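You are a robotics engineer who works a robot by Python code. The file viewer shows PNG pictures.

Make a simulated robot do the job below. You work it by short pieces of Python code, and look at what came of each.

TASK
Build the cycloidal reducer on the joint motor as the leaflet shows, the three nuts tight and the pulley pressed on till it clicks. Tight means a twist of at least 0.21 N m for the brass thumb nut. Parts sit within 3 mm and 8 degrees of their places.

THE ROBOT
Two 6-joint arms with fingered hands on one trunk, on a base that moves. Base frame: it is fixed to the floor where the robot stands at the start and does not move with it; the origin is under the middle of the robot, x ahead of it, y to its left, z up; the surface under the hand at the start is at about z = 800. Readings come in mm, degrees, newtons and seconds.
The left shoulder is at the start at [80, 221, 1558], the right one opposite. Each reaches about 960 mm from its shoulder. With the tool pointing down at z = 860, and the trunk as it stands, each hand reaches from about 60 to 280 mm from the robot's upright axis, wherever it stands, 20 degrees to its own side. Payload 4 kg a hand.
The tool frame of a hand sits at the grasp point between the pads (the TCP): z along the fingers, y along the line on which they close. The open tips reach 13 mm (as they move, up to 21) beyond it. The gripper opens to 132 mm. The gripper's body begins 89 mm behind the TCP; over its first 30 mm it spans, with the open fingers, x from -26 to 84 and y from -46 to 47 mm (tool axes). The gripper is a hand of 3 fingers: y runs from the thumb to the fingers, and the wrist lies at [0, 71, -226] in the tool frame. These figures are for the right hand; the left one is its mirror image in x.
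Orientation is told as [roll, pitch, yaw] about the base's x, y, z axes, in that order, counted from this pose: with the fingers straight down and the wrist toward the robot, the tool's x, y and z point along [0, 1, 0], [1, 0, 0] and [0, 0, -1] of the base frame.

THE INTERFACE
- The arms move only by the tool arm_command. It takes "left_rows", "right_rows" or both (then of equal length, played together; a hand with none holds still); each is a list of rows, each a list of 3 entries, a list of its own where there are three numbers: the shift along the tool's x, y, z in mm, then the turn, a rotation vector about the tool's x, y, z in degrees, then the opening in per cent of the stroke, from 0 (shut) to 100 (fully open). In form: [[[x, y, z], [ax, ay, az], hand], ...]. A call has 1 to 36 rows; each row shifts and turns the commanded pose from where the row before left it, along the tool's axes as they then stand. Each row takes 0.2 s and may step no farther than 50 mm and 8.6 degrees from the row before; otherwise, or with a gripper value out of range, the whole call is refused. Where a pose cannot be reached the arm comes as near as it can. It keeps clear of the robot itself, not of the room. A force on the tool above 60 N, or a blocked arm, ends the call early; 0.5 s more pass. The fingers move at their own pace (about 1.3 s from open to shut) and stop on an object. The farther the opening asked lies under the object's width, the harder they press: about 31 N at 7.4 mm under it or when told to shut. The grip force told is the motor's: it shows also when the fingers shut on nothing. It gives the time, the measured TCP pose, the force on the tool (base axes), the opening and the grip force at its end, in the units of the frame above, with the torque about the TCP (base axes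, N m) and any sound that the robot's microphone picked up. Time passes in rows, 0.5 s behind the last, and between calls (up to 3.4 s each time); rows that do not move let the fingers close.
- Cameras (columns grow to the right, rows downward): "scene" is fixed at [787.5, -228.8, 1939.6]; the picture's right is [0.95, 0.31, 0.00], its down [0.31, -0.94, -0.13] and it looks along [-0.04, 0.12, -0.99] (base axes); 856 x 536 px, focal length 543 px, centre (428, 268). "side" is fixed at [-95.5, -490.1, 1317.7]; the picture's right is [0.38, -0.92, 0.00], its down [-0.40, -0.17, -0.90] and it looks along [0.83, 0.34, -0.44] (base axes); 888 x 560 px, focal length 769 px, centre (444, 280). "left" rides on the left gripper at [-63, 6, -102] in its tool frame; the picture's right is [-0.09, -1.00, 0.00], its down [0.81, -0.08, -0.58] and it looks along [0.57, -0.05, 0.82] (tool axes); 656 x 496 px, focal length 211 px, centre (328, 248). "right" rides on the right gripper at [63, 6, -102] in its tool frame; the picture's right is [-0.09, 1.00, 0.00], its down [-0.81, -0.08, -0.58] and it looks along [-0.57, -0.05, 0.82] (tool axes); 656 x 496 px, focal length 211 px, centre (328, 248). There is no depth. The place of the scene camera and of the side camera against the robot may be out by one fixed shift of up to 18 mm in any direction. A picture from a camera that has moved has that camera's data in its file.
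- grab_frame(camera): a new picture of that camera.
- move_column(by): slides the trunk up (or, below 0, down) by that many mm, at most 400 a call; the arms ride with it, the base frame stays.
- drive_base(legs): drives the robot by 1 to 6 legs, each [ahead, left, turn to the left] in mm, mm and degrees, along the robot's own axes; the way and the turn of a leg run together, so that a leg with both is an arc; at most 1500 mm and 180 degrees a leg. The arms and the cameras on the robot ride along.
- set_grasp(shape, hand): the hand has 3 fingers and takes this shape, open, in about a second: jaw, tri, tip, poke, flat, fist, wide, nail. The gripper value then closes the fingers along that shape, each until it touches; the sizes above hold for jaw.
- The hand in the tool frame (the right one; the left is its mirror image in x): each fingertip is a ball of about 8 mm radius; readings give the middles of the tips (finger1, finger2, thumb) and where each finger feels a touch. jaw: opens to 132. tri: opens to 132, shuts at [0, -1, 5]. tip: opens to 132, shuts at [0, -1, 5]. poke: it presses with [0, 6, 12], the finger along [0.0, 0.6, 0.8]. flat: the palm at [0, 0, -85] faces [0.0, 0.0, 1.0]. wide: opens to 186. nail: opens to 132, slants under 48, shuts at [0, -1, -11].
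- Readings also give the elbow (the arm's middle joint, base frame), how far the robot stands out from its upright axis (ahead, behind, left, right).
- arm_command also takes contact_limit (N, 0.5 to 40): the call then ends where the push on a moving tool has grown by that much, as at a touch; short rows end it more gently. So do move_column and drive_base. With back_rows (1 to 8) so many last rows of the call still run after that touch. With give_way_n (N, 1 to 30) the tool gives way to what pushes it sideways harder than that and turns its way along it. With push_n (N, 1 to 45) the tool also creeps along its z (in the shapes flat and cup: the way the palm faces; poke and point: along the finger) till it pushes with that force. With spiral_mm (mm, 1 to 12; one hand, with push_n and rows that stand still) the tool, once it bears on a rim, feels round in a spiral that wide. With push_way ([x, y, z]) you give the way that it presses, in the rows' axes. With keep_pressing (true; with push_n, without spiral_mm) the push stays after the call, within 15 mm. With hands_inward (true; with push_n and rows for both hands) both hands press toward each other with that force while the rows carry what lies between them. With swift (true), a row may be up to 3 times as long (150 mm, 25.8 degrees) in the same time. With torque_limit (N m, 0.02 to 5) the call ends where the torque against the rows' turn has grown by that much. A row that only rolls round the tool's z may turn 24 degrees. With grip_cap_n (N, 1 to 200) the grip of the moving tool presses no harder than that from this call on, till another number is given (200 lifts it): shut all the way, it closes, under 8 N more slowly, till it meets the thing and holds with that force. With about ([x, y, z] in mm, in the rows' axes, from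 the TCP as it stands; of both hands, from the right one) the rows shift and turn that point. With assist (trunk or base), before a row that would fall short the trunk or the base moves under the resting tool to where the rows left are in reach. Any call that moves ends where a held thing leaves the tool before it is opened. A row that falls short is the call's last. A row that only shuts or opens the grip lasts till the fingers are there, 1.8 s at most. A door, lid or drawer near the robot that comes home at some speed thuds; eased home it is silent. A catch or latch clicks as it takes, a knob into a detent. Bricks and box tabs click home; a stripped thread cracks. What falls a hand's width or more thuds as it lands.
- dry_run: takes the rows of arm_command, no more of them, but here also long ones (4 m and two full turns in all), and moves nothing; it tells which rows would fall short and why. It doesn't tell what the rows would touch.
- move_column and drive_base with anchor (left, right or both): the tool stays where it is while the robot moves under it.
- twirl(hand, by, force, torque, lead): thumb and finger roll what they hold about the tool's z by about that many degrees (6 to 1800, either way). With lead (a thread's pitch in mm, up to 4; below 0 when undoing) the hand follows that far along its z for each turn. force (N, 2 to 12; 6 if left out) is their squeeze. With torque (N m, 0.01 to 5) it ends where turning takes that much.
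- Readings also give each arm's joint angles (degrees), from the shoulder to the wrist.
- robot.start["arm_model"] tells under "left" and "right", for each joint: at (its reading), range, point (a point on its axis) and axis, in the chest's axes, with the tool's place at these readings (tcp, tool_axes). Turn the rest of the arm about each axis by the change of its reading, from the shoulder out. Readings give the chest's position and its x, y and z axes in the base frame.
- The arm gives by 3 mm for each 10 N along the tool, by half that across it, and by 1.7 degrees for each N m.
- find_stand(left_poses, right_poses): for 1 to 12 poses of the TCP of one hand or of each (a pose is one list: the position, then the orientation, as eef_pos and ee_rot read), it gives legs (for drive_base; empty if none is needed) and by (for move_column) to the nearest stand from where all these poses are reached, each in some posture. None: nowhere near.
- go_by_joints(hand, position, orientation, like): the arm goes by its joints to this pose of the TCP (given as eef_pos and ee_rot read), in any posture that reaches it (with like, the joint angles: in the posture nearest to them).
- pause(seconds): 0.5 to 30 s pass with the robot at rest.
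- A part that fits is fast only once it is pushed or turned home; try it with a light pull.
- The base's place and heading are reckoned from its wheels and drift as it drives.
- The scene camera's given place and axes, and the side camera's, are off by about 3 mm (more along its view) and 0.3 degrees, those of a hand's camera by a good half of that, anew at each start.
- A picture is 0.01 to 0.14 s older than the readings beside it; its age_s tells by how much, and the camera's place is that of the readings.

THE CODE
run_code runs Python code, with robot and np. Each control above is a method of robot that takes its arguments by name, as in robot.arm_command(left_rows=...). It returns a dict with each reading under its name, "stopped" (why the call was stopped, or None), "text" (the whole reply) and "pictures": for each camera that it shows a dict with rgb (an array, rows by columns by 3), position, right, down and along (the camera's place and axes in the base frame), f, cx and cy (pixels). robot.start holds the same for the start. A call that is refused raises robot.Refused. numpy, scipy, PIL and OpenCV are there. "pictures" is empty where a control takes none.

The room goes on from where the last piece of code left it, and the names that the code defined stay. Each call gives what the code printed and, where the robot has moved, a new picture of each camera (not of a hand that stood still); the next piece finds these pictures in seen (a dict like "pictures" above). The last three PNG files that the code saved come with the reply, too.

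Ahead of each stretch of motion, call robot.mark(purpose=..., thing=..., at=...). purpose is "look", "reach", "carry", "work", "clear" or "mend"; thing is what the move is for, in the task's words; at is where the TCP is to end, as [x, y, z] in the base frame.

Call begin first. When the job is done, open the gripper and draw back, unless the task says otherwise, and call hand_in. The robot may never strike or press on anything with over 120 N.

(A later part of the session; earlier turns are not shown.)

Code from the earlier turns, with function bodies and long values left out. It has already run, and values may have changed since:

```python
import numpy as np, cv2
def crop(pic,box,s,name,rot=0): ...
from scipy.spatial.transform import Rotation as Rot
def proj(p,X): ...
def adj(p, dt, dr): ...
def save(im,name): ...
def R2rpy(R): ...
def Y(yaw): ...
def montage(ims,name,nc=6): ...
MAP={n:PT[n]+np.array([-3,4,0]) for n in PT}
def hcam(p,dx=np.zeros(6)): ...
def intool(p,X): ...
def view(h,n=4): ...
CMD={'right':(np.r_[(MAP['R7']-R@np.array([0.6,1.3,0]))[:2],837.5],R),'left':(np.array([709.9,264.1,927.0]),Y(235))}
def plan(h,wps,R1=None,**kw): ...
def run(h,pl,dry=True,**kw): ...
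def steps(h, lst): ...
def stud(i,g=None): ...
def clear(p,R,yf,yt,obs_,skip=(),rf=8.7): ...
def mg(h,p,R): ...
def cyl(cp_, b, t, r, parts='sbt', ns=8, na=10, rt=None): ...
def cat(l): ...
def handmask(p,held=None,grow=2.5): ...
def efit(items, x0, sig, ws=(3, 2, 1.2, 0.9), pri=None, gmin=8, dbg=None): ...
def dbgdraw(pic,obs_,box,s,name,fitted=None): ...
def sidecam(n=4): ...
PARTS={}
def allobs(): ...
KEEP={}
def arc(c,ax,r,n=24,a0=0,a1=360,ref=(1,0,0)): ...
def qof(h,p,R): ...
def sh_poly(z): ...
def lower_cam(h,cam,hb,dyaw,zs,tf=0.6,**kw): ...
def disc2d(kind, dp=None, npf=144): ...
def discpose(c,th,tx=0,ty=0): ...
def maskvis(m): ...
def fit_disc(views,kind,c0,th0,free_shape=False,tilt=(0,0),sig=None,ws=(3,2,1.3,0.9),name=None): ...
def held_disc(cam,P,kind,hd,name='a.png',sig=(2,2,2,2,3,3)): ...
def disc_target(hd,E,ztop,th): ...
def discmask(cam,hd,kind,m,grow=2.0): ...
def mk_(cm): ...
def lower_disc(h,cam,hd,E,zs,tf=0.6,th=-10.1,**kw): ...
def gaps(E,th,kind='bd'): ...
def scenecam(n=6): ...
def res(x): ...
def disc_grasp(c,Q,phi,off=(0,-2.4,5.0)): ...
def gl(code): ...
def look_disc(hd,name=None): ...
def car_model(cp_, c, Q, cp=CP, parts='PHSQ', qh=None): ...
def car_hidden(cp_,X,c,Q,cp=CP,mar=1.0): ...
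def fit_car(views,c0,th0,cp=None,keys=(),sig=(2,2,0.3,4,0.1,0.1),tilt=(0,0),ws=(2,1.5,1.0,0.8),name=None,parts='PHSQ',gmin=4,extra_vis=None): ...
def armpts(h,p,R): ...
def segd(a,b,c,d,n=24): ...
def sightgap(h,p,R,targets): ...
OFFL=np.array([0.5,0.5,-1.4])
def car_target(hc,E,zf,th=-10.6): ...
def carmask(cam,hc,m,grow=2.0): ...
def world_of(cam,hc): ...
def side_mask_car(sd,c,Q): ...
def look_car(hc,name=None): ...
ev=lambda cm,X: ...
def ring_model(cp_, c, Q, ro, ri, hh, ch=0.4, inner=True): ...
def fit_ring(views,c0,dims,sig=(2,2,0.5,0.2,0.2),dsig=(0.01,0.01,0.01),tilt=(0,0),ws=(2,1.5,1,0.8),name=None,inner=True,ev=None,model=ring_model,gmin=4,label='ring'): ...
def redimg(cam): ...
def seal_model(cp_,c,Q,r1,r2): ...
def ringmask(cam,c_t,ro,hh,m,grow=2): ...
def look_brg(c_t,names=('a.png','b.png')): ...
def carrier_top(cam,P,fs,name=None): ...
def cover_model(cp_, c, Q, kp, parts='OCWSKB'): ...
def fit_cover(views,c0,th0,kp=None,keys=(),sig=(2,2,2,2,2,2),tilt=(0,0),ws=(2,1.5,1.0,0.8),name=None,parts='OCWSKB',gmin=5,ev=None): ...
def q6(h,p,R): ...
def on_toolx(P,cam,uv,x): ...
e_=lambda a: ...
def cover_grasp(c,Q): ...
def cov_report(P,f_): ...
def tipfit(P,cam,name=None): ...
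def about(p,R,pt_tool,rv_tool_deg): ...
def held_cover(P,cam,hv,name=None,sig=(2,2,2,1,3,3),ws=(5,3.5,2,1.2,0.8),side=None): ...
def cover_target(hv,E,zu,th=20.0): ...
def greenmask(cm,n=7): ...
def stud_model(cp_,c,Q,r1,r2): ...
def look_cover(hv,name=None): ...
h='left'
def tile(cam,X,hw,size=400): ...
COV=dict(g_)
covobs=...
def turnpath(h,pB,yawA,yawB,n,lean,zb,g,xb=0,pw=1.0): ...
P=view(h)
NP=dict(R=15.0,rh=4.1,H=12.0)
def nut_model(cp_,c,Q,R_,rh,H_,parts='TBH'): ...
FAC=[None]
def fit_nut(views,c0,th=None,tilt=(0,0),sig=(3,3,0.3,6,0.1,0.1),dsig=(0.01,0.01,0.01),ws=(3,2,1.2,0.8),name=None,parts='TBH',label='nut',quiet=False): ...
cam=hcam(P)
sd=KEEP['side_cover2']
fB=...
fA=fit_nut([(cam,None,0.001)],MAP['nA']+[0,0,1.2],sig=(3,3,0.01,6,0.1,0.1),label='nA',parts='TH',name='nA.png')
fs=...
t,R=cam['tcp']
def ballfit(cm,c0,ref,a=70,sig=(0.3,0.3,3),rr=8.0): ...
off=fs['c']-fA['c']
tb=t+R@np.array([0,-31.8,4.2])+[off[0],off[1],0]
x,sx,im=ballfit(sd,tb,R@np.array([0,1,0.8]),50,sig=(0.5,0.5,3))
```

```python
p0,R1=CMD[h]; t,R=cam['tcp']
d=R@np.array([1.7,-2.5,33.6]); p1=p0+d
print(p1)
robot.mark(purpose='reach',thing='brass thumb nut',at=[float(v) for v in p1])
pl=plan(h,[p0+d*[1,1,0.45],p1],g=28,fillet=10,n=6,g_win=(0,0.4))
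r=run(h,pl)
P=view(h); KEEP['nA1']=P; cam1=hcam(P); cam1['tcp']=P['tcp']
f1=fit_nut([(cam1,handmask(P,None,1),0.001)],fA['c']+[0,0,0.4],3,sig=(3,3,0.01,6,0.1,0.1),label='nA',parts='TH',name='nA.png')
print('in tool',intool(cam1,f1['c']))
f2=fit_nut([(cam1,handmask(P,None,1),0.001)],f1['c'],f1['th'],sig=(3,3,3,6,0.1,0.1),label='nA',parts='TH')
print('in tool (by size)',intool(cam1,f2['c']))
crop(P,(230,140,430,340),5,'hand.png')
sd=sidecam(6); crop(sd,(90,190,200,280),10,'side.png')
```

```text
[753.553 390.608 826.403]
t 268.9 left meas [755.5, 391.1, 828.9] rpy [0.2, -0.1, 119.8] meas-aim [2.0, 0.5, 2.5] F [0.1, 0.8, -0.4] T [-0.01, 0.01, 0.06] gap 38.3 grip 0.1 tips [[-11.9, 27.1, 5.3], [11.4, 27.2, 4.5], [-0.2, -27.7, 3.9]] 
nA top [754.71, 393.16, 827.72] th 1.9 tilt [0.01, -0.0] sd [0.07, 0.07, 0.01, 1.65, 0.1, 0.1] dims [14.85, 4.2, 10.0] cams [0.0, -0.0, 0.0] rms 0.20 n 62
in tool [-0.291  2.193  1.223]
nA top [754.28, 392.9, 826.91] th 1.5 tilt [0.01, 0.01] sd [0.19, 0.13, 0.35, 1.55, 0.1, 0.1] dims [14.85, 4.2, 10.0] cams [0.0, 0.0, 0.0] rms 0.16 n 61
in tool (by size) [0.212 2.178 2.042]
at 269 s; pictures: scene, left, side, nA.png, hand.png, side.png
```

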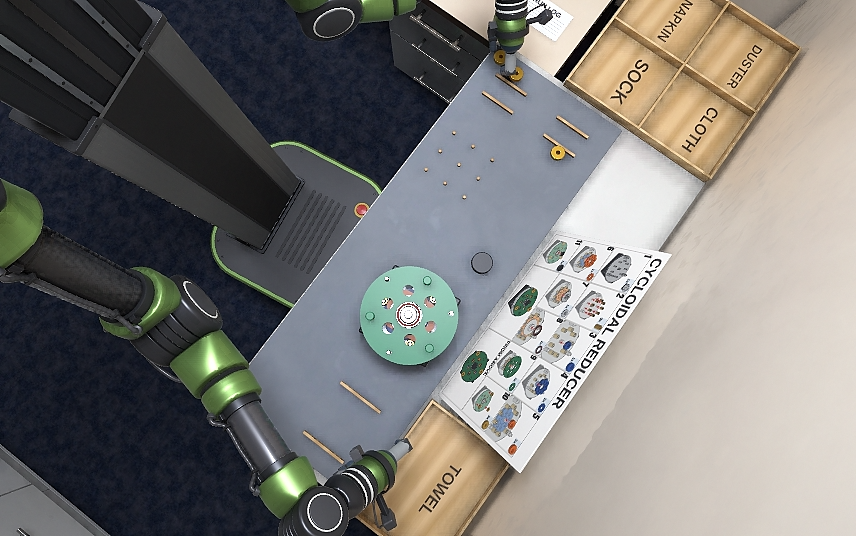

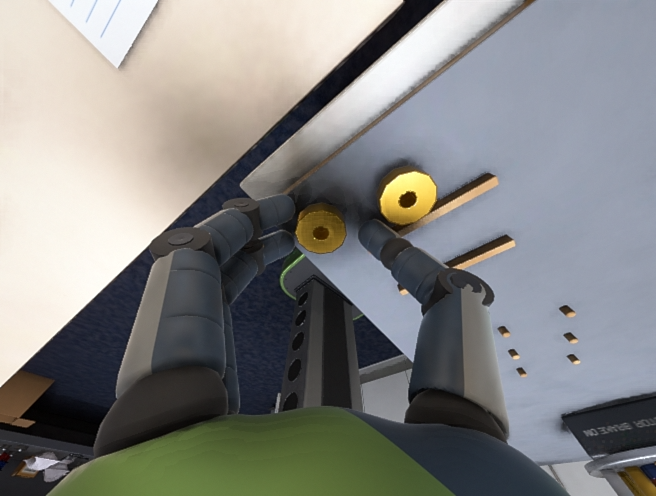

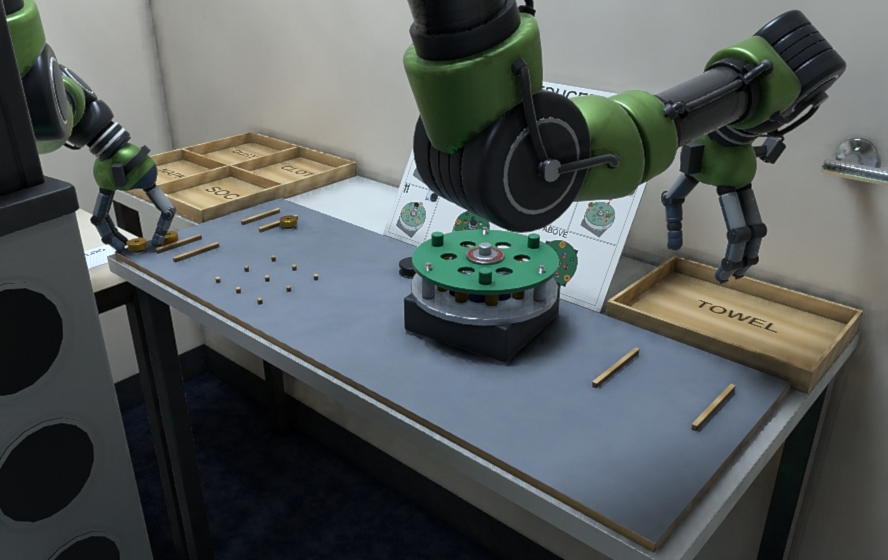

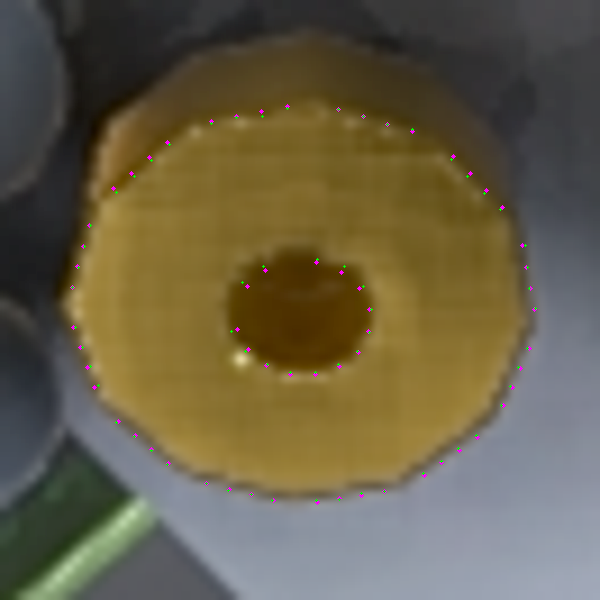

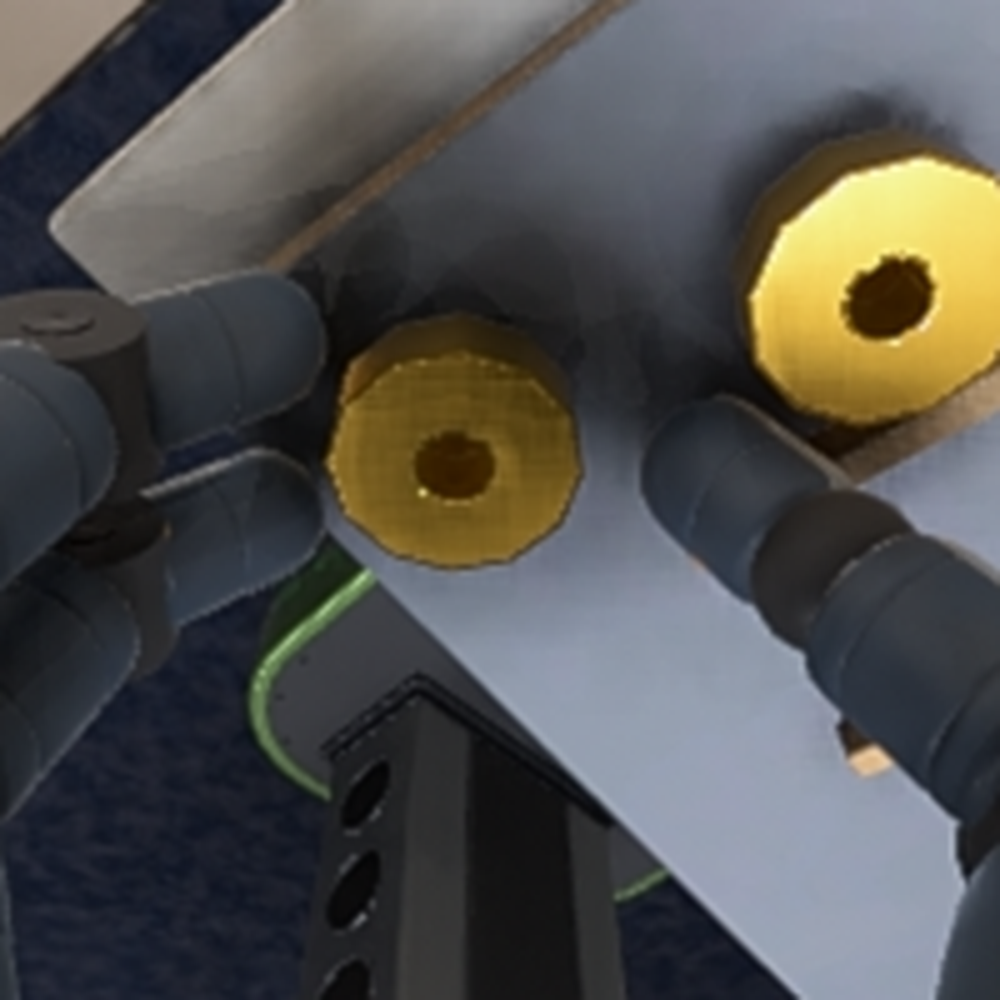

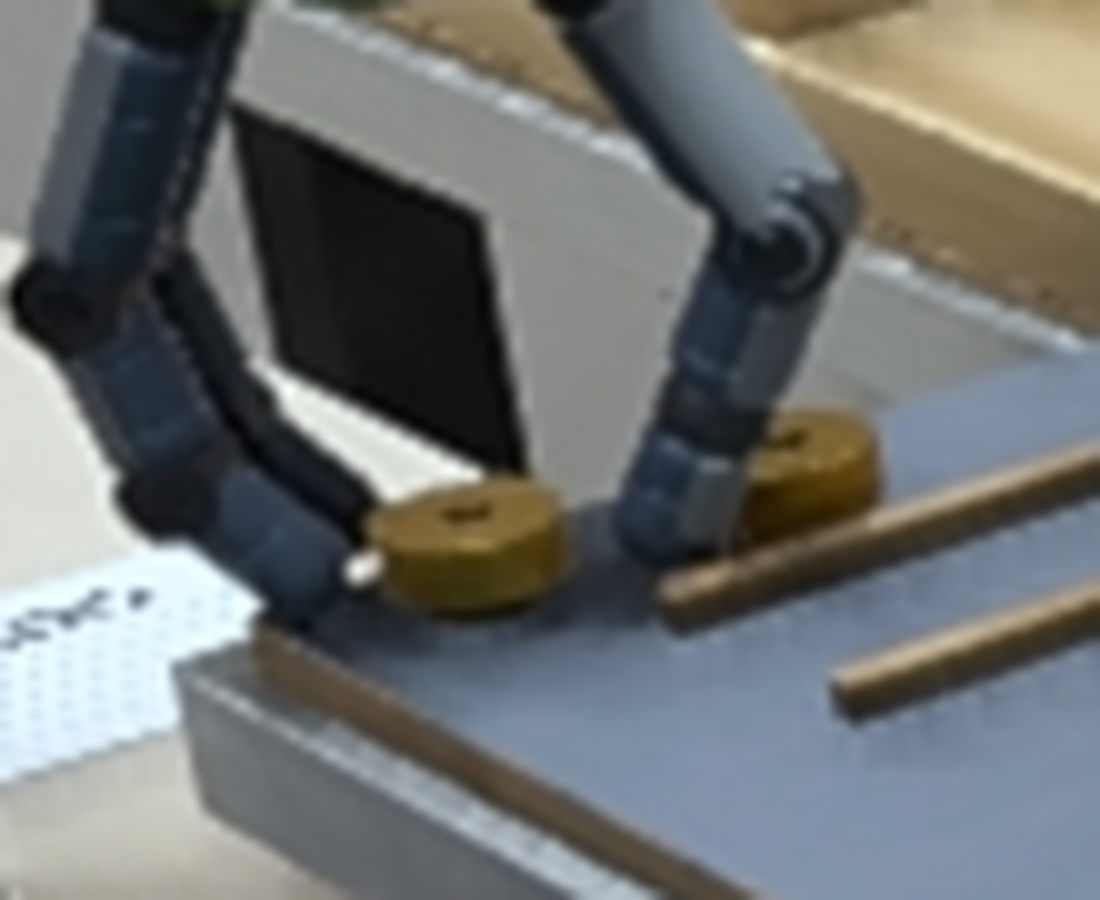

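```python
r=run(h,steps(h,[(None,None,0)]),grip_cap_n=8)
def held_nut(c0=(0,1.4,1.6),th=None,name=None,sig=(1.5,1.5,1.0,8,1.5,1.5),parts='TBH'):
    P=view(h); cam=hcam(P); cam['tcp']=P['tcp']; t,R=P['tcp']
    f=fit_nut([(cam,handmask(P,None,0.5),0.001)],t+R@np.array(c0,float),th,sig=sig,parts=parts,name=name,ws=(2.5,1.8,1.2,0.8))
    c=intool(cam,f['c']); up=R.T@f['Q'][:,2]; print('in tool',np.round(c,2),'axis lean in tool (deg)',np.round(np.degrees(-up[:2]),2))
    return P,cam,dict(c=c,Q=R.T@f['Q'],w=f)
P,cam1,hn=held_nut(name='nA.png')
crop(P,(230,140,430,340),5,'hand.png')
```

```text
t 270.5 left meas [755.5, 391.0, 828.8] rpy [0.2, -0.1, 119.8] meas-aim [1.9, 0.3, 2.4] F [-0.8, 0.0, 0.3] T [0.0, 0.01, 0.0] gap 22.3 grip 8.3 tips [[-12.3, 18.2, 5.4], [11.5, 19.1, 4.0], [0.5, -18.8, 3.6]] {'left_mean force': [0.07, 0.13, 0.06], 'left_touch': [[-7.8, 13.0, 4.4], [7.1, 14.1, 4.9], [1.2, -12.7, 4.2]], 'right_mean force': [-0.07, -0.28, 0.26]}
nut top [755.4, 391.65, 828.23] th 3.2 tilt [-0.23, -0.78] sd [0.22, 0.15, 0.44, 1.62, 0.8, 0.63] dims [14.85, 4.2, 10.0] cams [-0.0, -0.0, -0.0] rms 0.19 n 62
in tool [-0.3   0.63  0.56] axis lean in tool (deg) [-0.72 -0.64]
at 271 s; pictures: scene, left, side, nA.png, hand.png
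```

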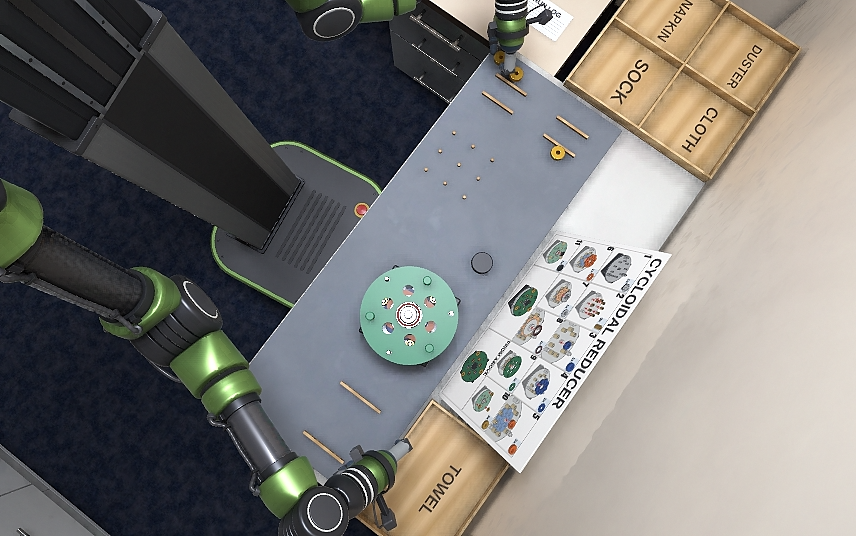

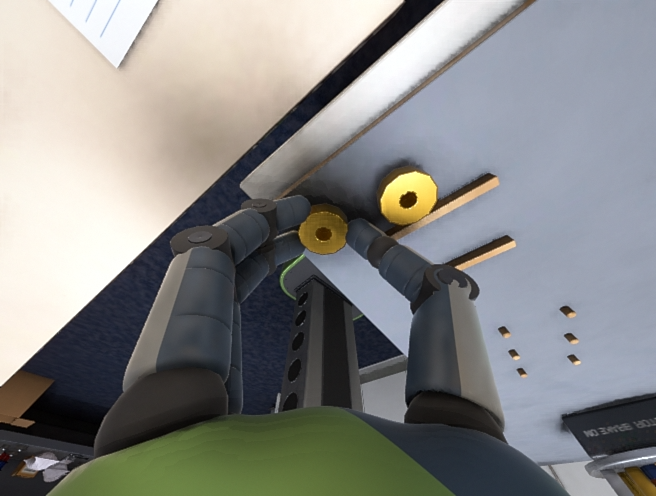

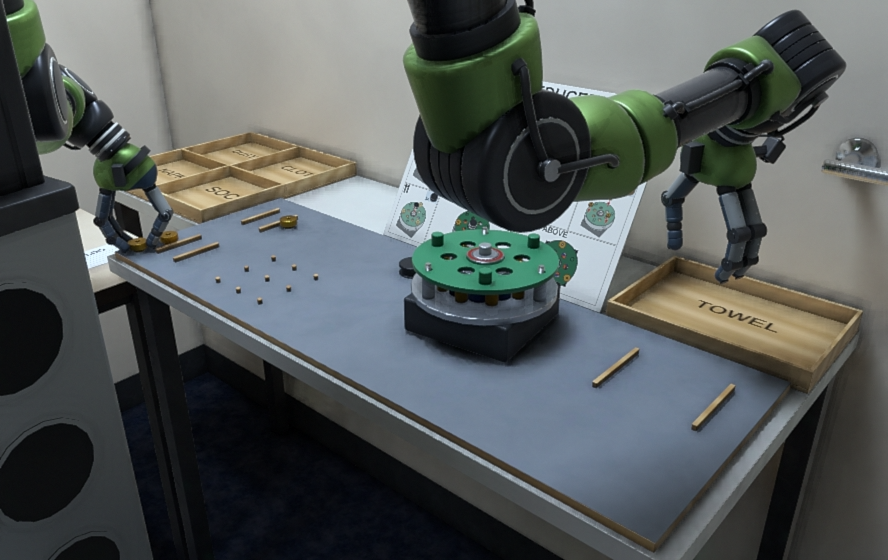

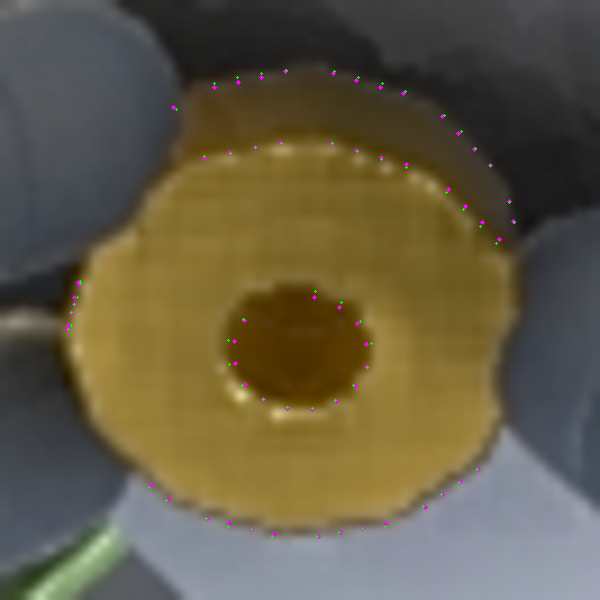

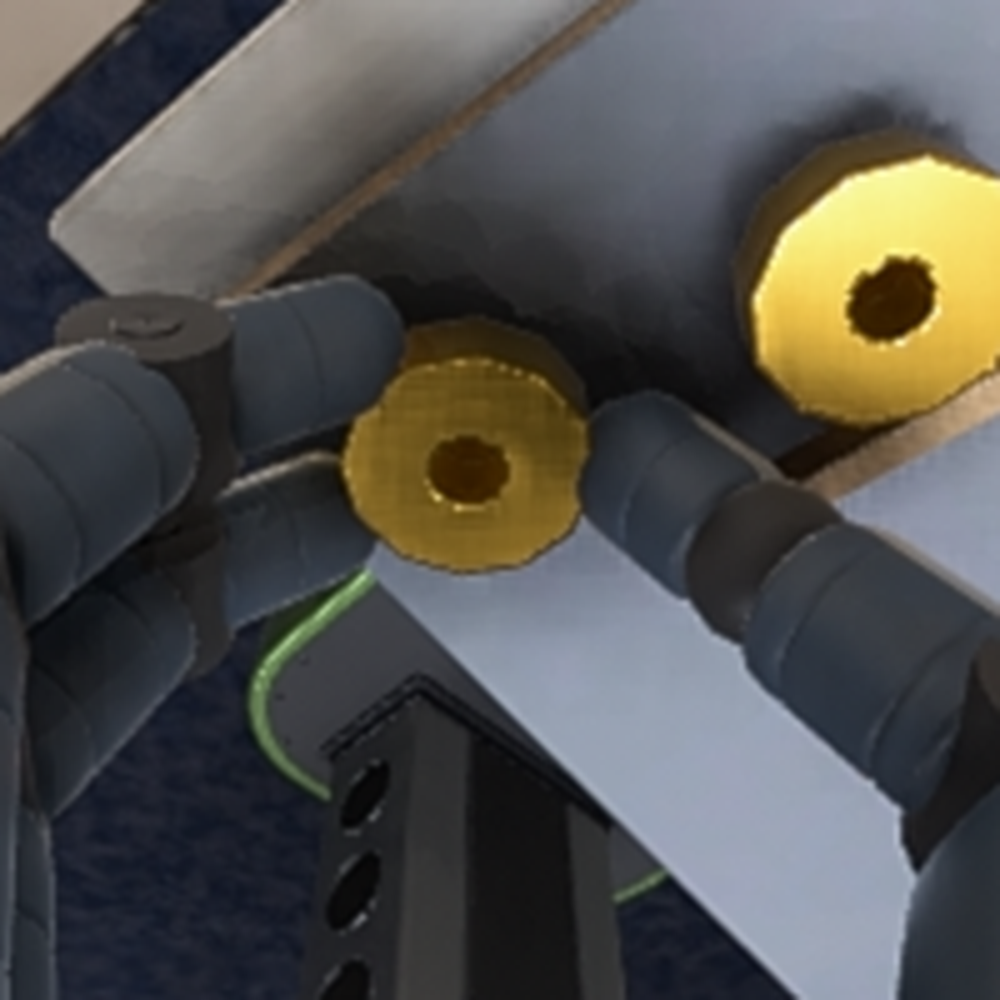

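```python
PARTS.pop('nA',None)
p0,R1=CMD[h]
def chk(pl,y=20,every=1,skip=()):
    pp,RR=pl[1]
    for i,(p,R,g) in enumerate(pl[0]):
        cl=clear(p,R,y,-y,allobs()+covobs,rf=12,skip=skip)
        if i%every==0 or i==len(pl[0])-1: print(np.round(p).tolist(),np.round(qof(h,p,R)).tolist(),'step %.0f %.1f'%(np.linalg.norm(p-pp),np.degrees(Rot.from_matrix(RR.T@R).magnitude())),'mg %.0f'%mg(h,p,R),'g %.0f'%g,'%.0f %s'%cl)
        pp,RR=p,R
pS=np.r_[stud(0)[:2],938.0]
pl=plan(h,[p0+[0,0,50],[745,130,925],np.r_[pS[0]+5,pS[1]+45,952],pS],Y(90),fillet=[35,150,30],vmax=260,rot_win=(0.15,0.85))
chk(pl)
```

```text
[754.0, 391.0, 832.0] [51.0, 5.0, 79.0, 39.0, -92.0, 78.0] step 5 0.0 mg 23 g 0 6 nB
[754.0, 390.0, 846.0] [51.0, 4.0, 82.0, 39.0, -94.0, 79.0] step 15 0.0 mg 21 g 0 13 nB
[753.0, 381.0, 867.0] [50.0, 3.0, 87.0, 39.0, -97.0, 82.0] step 23 0.4 mg 18 g 0 29 nB
[752.0, 355.0, 882.0] [47.0, 0.0, 93.0, 40.0, -98.0, 85.0] step 30 1.6 mg 17 g 0 46 nB
[751.0, 319.0, 890.0] [42.0, -2.0, 97.0, 40.0, -98.0, 88.0] step 36 2.1 mg 17 g 0 56 nB
[750.0, 279.0, 897.0] [37.0, -5.0, 101.0, 40.0, -97.0, 91.0] step 41 2.4 mg 18 g 0 80 nB
[748.0, 235.0, 905.0] [30.0, -8.0, 105.0, 40.0, -95.0, 95.0] step 45 2.7 mg 20 g 0 99 
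[745.0, 188.0, 914.0] [23.0, -10.0, 108.0, 40.0, -93.0, 100.0] step 47 2.9 mg 22 g 0 99 
[740.0, 141.0, 921.0] [14.0, -11.0, 110.0, 39.0, -91.0, 104.0] step 48 3.0 mg 24 g 0 99 
[733.0, 93.0, 928.0] [6.0, -11.0, 112.0, 38.0, -88.0, 110.0] step 48 3.0 mg 27 g 0 99 
[724.0, 47.0, 935.0] [-3.0, -11.0, 113.0, 37.0, -86.0, 115.0] step 47 2.9 mg 29 g 0 99 
[714.0, 4.0, 940.0] [-11.0, -10.0, 113.0, 35.0, -83.0, 119.0] step 45 2.7 mg 32 g 0 80 cover
[704.0, -36.0, 945.0] [-18.0, -8.0, 112.0, 34.0, -82.0, 123.0] step 41 2.4 mg 33 g 0 51 cover
[695.0, -71.0, 949.0] [-24.0, -6.0, 111.0, 32.0, -80.0, 127.0] step 36 2.1 mg 35 g 0 33 cover
[689.0, -101.0, 949.0] [-28.0, -4.0, 109.0, 31.0, -79.0, 129.0] step 30 1.6 mg 36 g 0 24 stud0
[686.0, -123.0, 944.0] [-31.0, -2.0, 106.0, 30.0, -77.0, 131.0] step 23 0.4 mg 38 g 0 15 stud0
[685.0, -137.0, 940.0] [-33.0, -1.0, 104.0, 29.0, -75.0, 132.0] step 15 0.0 mg 40 g 0 13 stud0
[684.0, -142.0, 938.0] [-33.0, -1.0, 103.0, 29.0, -75.0, 133.0] step 5 0.0 mg 39 g 0 14 stud0
at 271 s; pictures: none, as the robot has not moved
```

```python
pS=np.r_[stud(0)[:2]-[0.5,0.7],936.0]
pl=plan(h,[p0+[0,0,50],[745,130,925],np.r_[pS[0]+3,pS[1]+35,952],pS],Y(90),fillet=[35,150,30],n=19,rot_win=(0.15,0.85))
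robot.mark(purpose='carry',thing='brass thumb nut',at=[float(pS[0]),float(pS[1]),925.0])
r=run(h,pl)
P,cam1,hn=held_nut(hn['c'],None,name='nA.png')
crop(P,(180,100,520,400),3.6,'hand.png')
sd=sidecam(8); crop(sd,(380,190,500,310),9,'side.png')
```

```text
t 275.5 left meas [685.1, -142.2, 939.2] rpy [0.0, -0.1, 90.1] meas-aim [1.6, 0.6, 3.2] F [0.6, 0.1, -1.0] T [-0.02, 0.0, -0.02] gap 21.5 grip 8.1 tips [[-11.7, 17.7, 4.3], [11.5, 19.1, 4.0], [0.5, -18.8, 3.6]] {'left_touch': [[-8.2, 13.4, 4.5], [8.7, 13.2, 5.0], [1.2, -13.2, 4.0]]}
nut top [685.89, -141.34, 938.88] th 1.9 tilt [-0.7, -1.43] sd [0.23, 0.11, 0.42, 1.66, 0.91, 0.56] dims [14.85, 4.2, 10.0] cams [0.0, 0.0, 0.0] rms 0.13 n 57
in tool [-0.84  0.89  0.29] axis lean in tool (deg) [-1.43 -0.76]
at 275 s; pictures: scene, left, side, nA.png, hand.png, side.png
```

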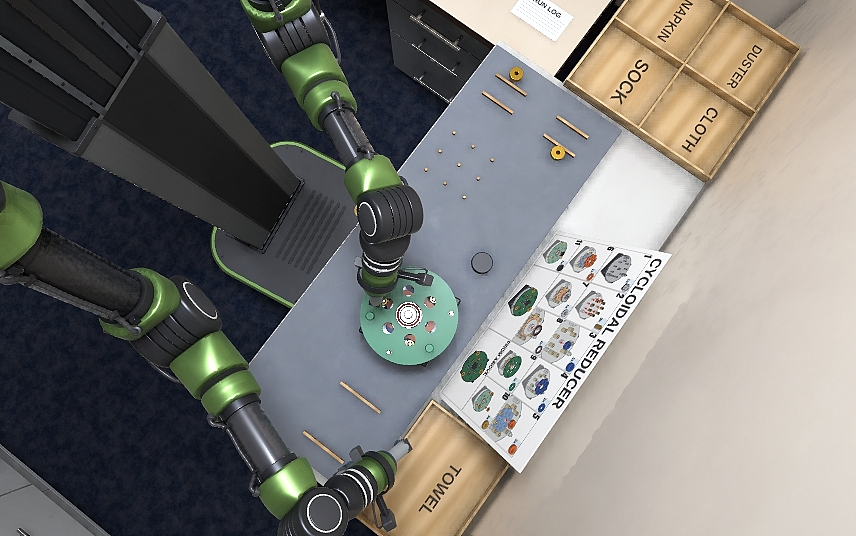

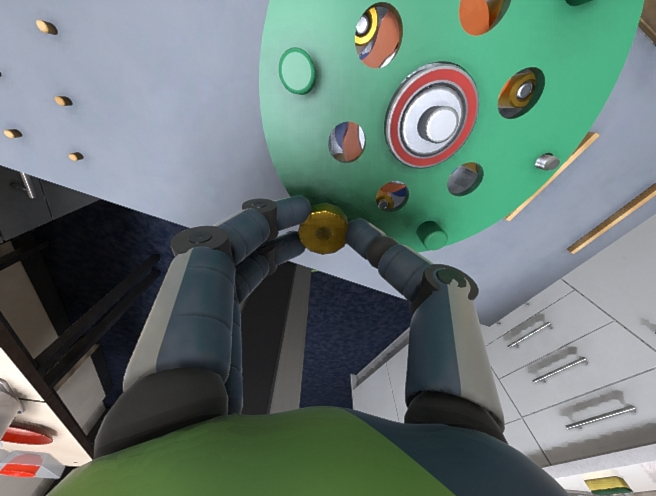

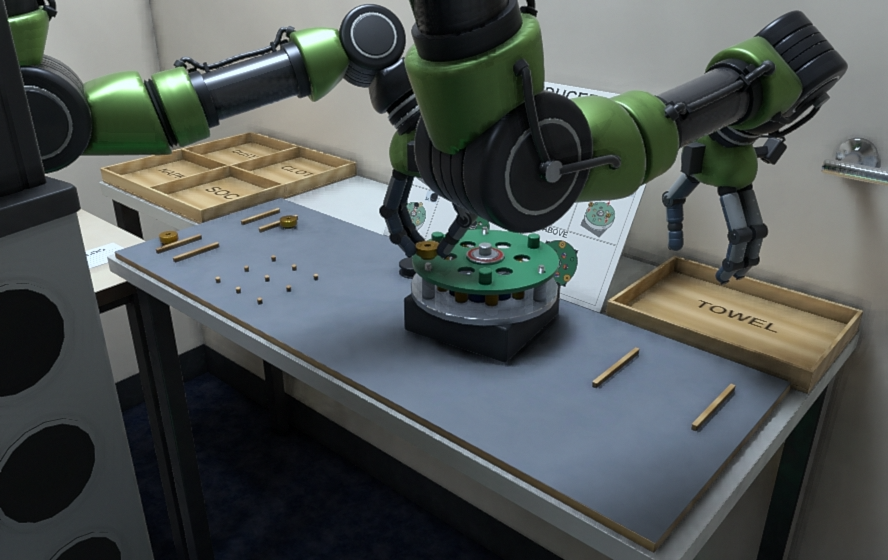

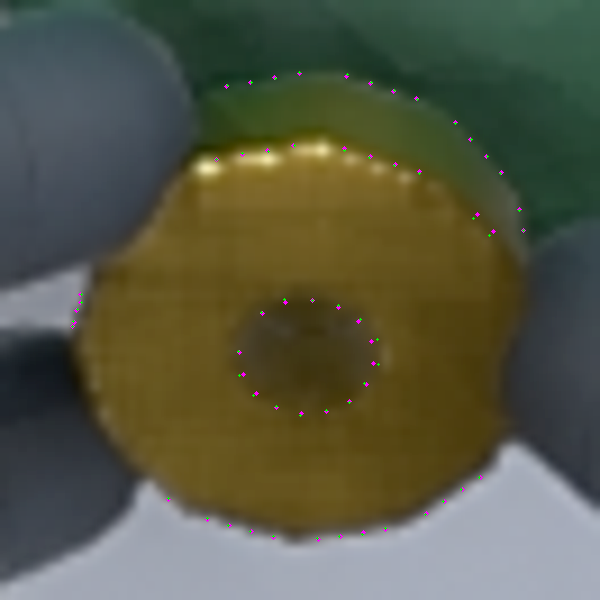

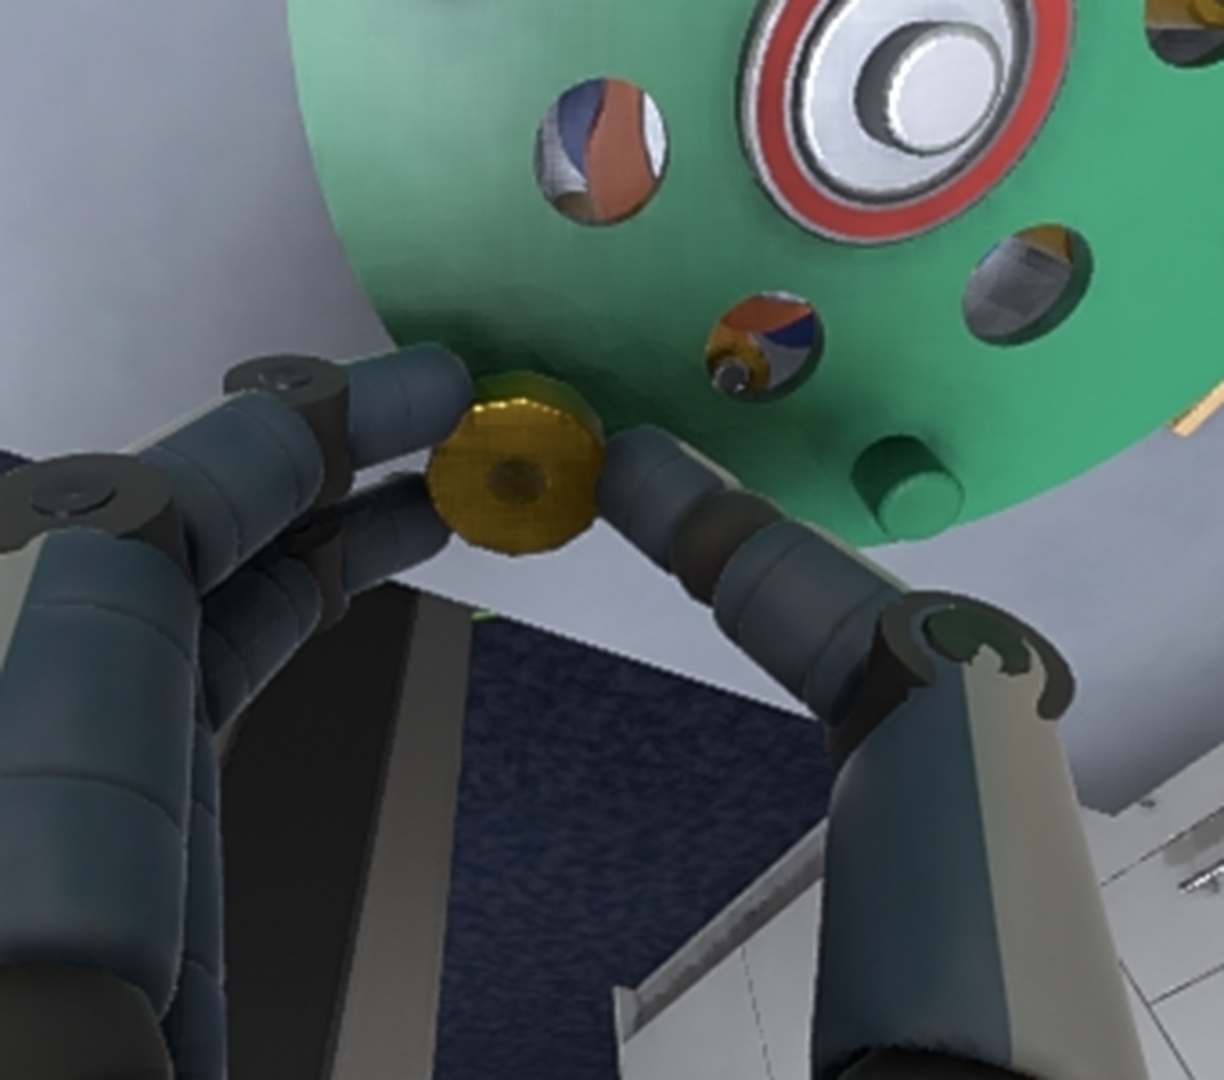

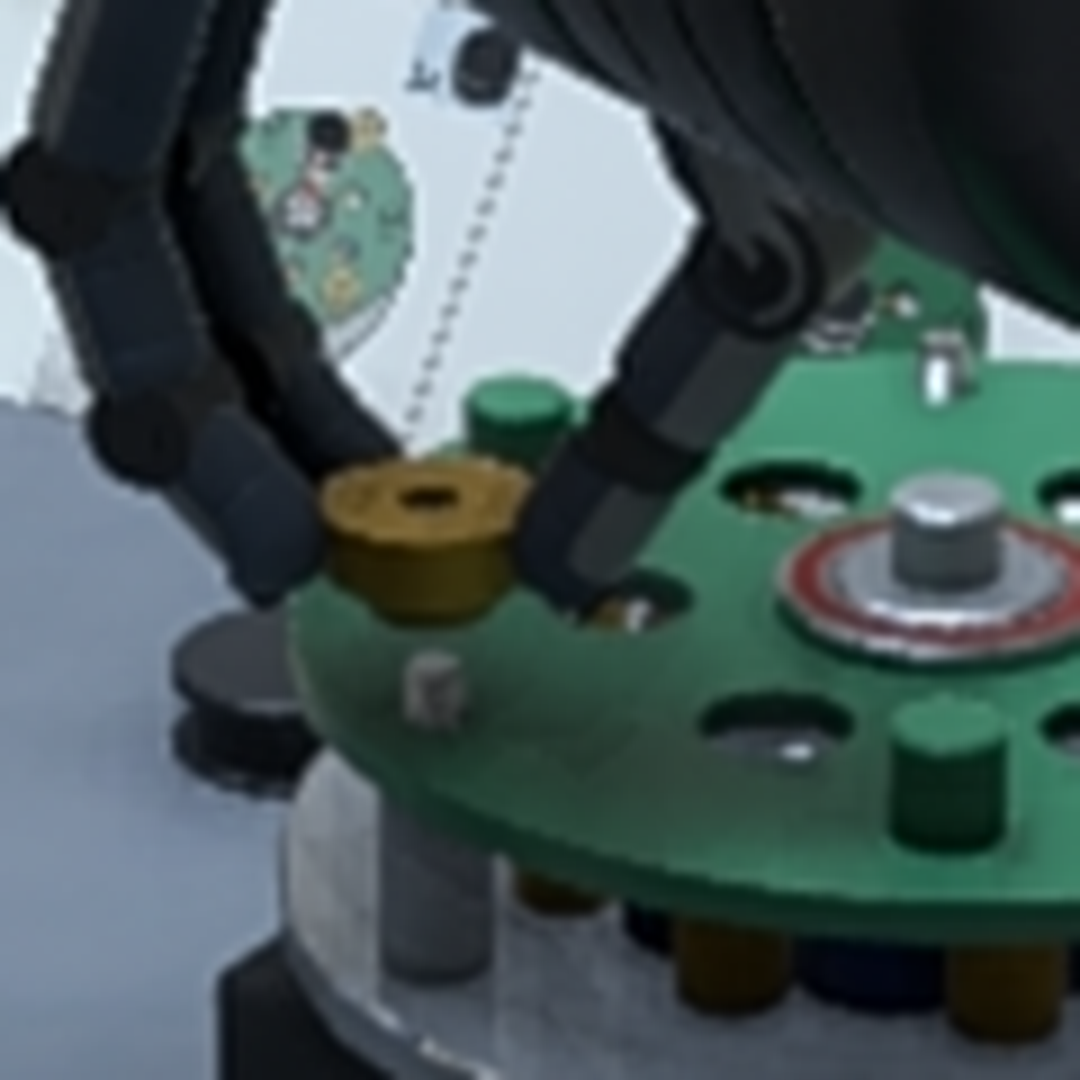

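```python
s2_,c2_=KEEP['side_cover2'],KEEP['scene_cover2']
ms=greenmask(s2_,5); ms[:236,452:]=1; ms[:,556:]=1
COV=fit_cover([(s2_,ms,0.02),(c2_,greenmask(c2_,5),0.02)],COV['c'],COV['th'],tilt=(0,0),sig=(1.5,1.5,1.5,0.5,0.02,0.02),ws=(2,1.3,0.9,0.8),parts='OWK')
def locate(P,extra_mask=None,name=None,held=[((0,0.7,6),17)],off=OFFL,parts='OWK'):
    cam=hcam(P); cam['tcp']=P['tcp']; m=handmask(P,held,3)
    if extra_mask is not None: m=m|extra_mask
    f=fit_cover([(cam,m,0.001)],COV['c']-off,COV['th'],tilt=(0,0),sig=(3,3,3,1,0.5,0.5),ws=(4,2.5,1.5,1,0.8),parts=parts,name=name)
    dR=COV['Q']@f['Q'].T; T=lambda X:COV['c']+dR@(X-f['c'])
    c2=adj(cam,T(cam['position'])-cam['position'],np.degrees(Rot.from_matrix(dR).as_rotvec())); c2['tcp']=(T(cam['tcp'][0]),dR@cam['tcp'][1])
    print('tcp true',np.round(c2['tcp'][0],2),'rpy',np.round(R2rpy(c2['tcp'][1]),2),'true-read',np.round(c2['tcp'][0]-cam['tcp'][0],2))
    return c2
cL=locate(P,name='loc.png')
c7=locate(KEEP['cv7'],held=None)
def stud_model(cp_,c,Q,r1): return cat([cyl(cp_,c-[0,0,6.5],c-[0,0,0.3],r1,'st',5,12)])
for i,vs in ((0,[c7]),(2,[c7,cL])):
    fit_ring([(v,None,0.001) for v in vs]+[(s2_,None,0.001),(c2_,None,0.001)],np.r_[stud(i)[:2],912.6],(3.2,),sig=(1,1,1,0.01,0.01),dsig=(0.4,),ws=(1.5,1.0,0.8),model=stud_model,label='stud%d'%i,name='st%d.png'%i)
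fit_ring([(s2_,None,0.001),(c2_,None,0.001)],np.r_[stud(1)[:2],912.6],(3.2,),sig=(1,1,1,0.01,0.01),dsig=(0.4,),ws=(1.5,1.0,0.8),model=stud_model,label='stud1')
t,R=cL['tcp']; top=t+R@hn['c']; print('nut top',top,'bottom',top-16*(R@hn['Q'][:,2]))
fs=fit_nut([(sd,None,0.001,'TH')],top,hn['w']['th'],sig=(1,1,1,1,0.5,0.5),ws=(1.5,1,0.8),label='nut by side')
```

```text
cover top [744.74, -193.76, 904.93] th 20.11 tilt [-0.0, -0.0] sd [0.08, 0.06, 0.07, 0.07, 0.02, 0.02] {} cams [-0.0, 0.0, 0.0, 0.0, -0.0, -0.0] rms 0.16 n 618
cover top [744.22, -194.18, 905.82] th 19.93 tilt [0.05, 0.01] sd [0.03, 0.04, 0.08, 0.03, 0.07, 0.07] {} cams [0.0, -0.0, 0.0] rms 0.21 n 222
tcp true [ 685.4  -141.98  938.22] rpy [-0.01 -0.01 90.32] true-read [ 0.34  0.25 -0.95]
cover top [743.54, -194.08, 907.16] th 20.06 tilt [-0.0, -0.12] sd [0.04, 0.04, 0.06, 0.05, 0.07, 0.07] {} cams [0.0, -0.0, -0.0] rms 0.16 n 317
tcp true [ 719.83 -191.08  946.5 ] rpy [   1.78   -6.01 -148.34] true-read [ 1.28  0.29 -2.18]
stud0 top [683.66, -142.24, 913.26] tilt [0.0, 0.0] sd [0.07, 0.08, 0.22, 0.01, 0.01] dims [3.06] cams [-0.0, -0.0, 0.0, -0.0, 0.0, -0.0, 0.0, 0.0, -0.0] rms 0.10 n 66
stud2 top [730.69, -270.89, 913.15] tilt [0.0, 0.0] sd [0.07, 0.14, 0.16, 0.01, 0.01] dims [2.94] cams [0.0, -0.0, 0.0, -0.0, -0.0, 0.0, -0.0, 0.0, -0.0, 0.0, 0.0, -0.0] rms 0.17 n 86
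stud1 top [818.59, -166.39, 913.18] tilt [0.0, 0.0] sd [0.36, 0.31, 0.3, 0.01, 0.01] dims [3.65] cams [-0.0, 0.0, -0.0, 0.0, -0.0, -0.0] rms 0.25 n 41
nut top [ 686.227 -141.088  937.93 ] bottom [ 686.631 -141.296  921.936]
nut by side top [685.32, -140.94, 936.31] th 1.9 tilt [-0.06, -0.35] sd [0.84, 0.41, 0.41, 0.99, 0.43, 0.4] dims [14.85, 4.2, 10.0] cams [0.0, -0.0, 0.0] rms 0.16 n 59
at 275 s; pictures: loc.png, st0.png, st2.png
```

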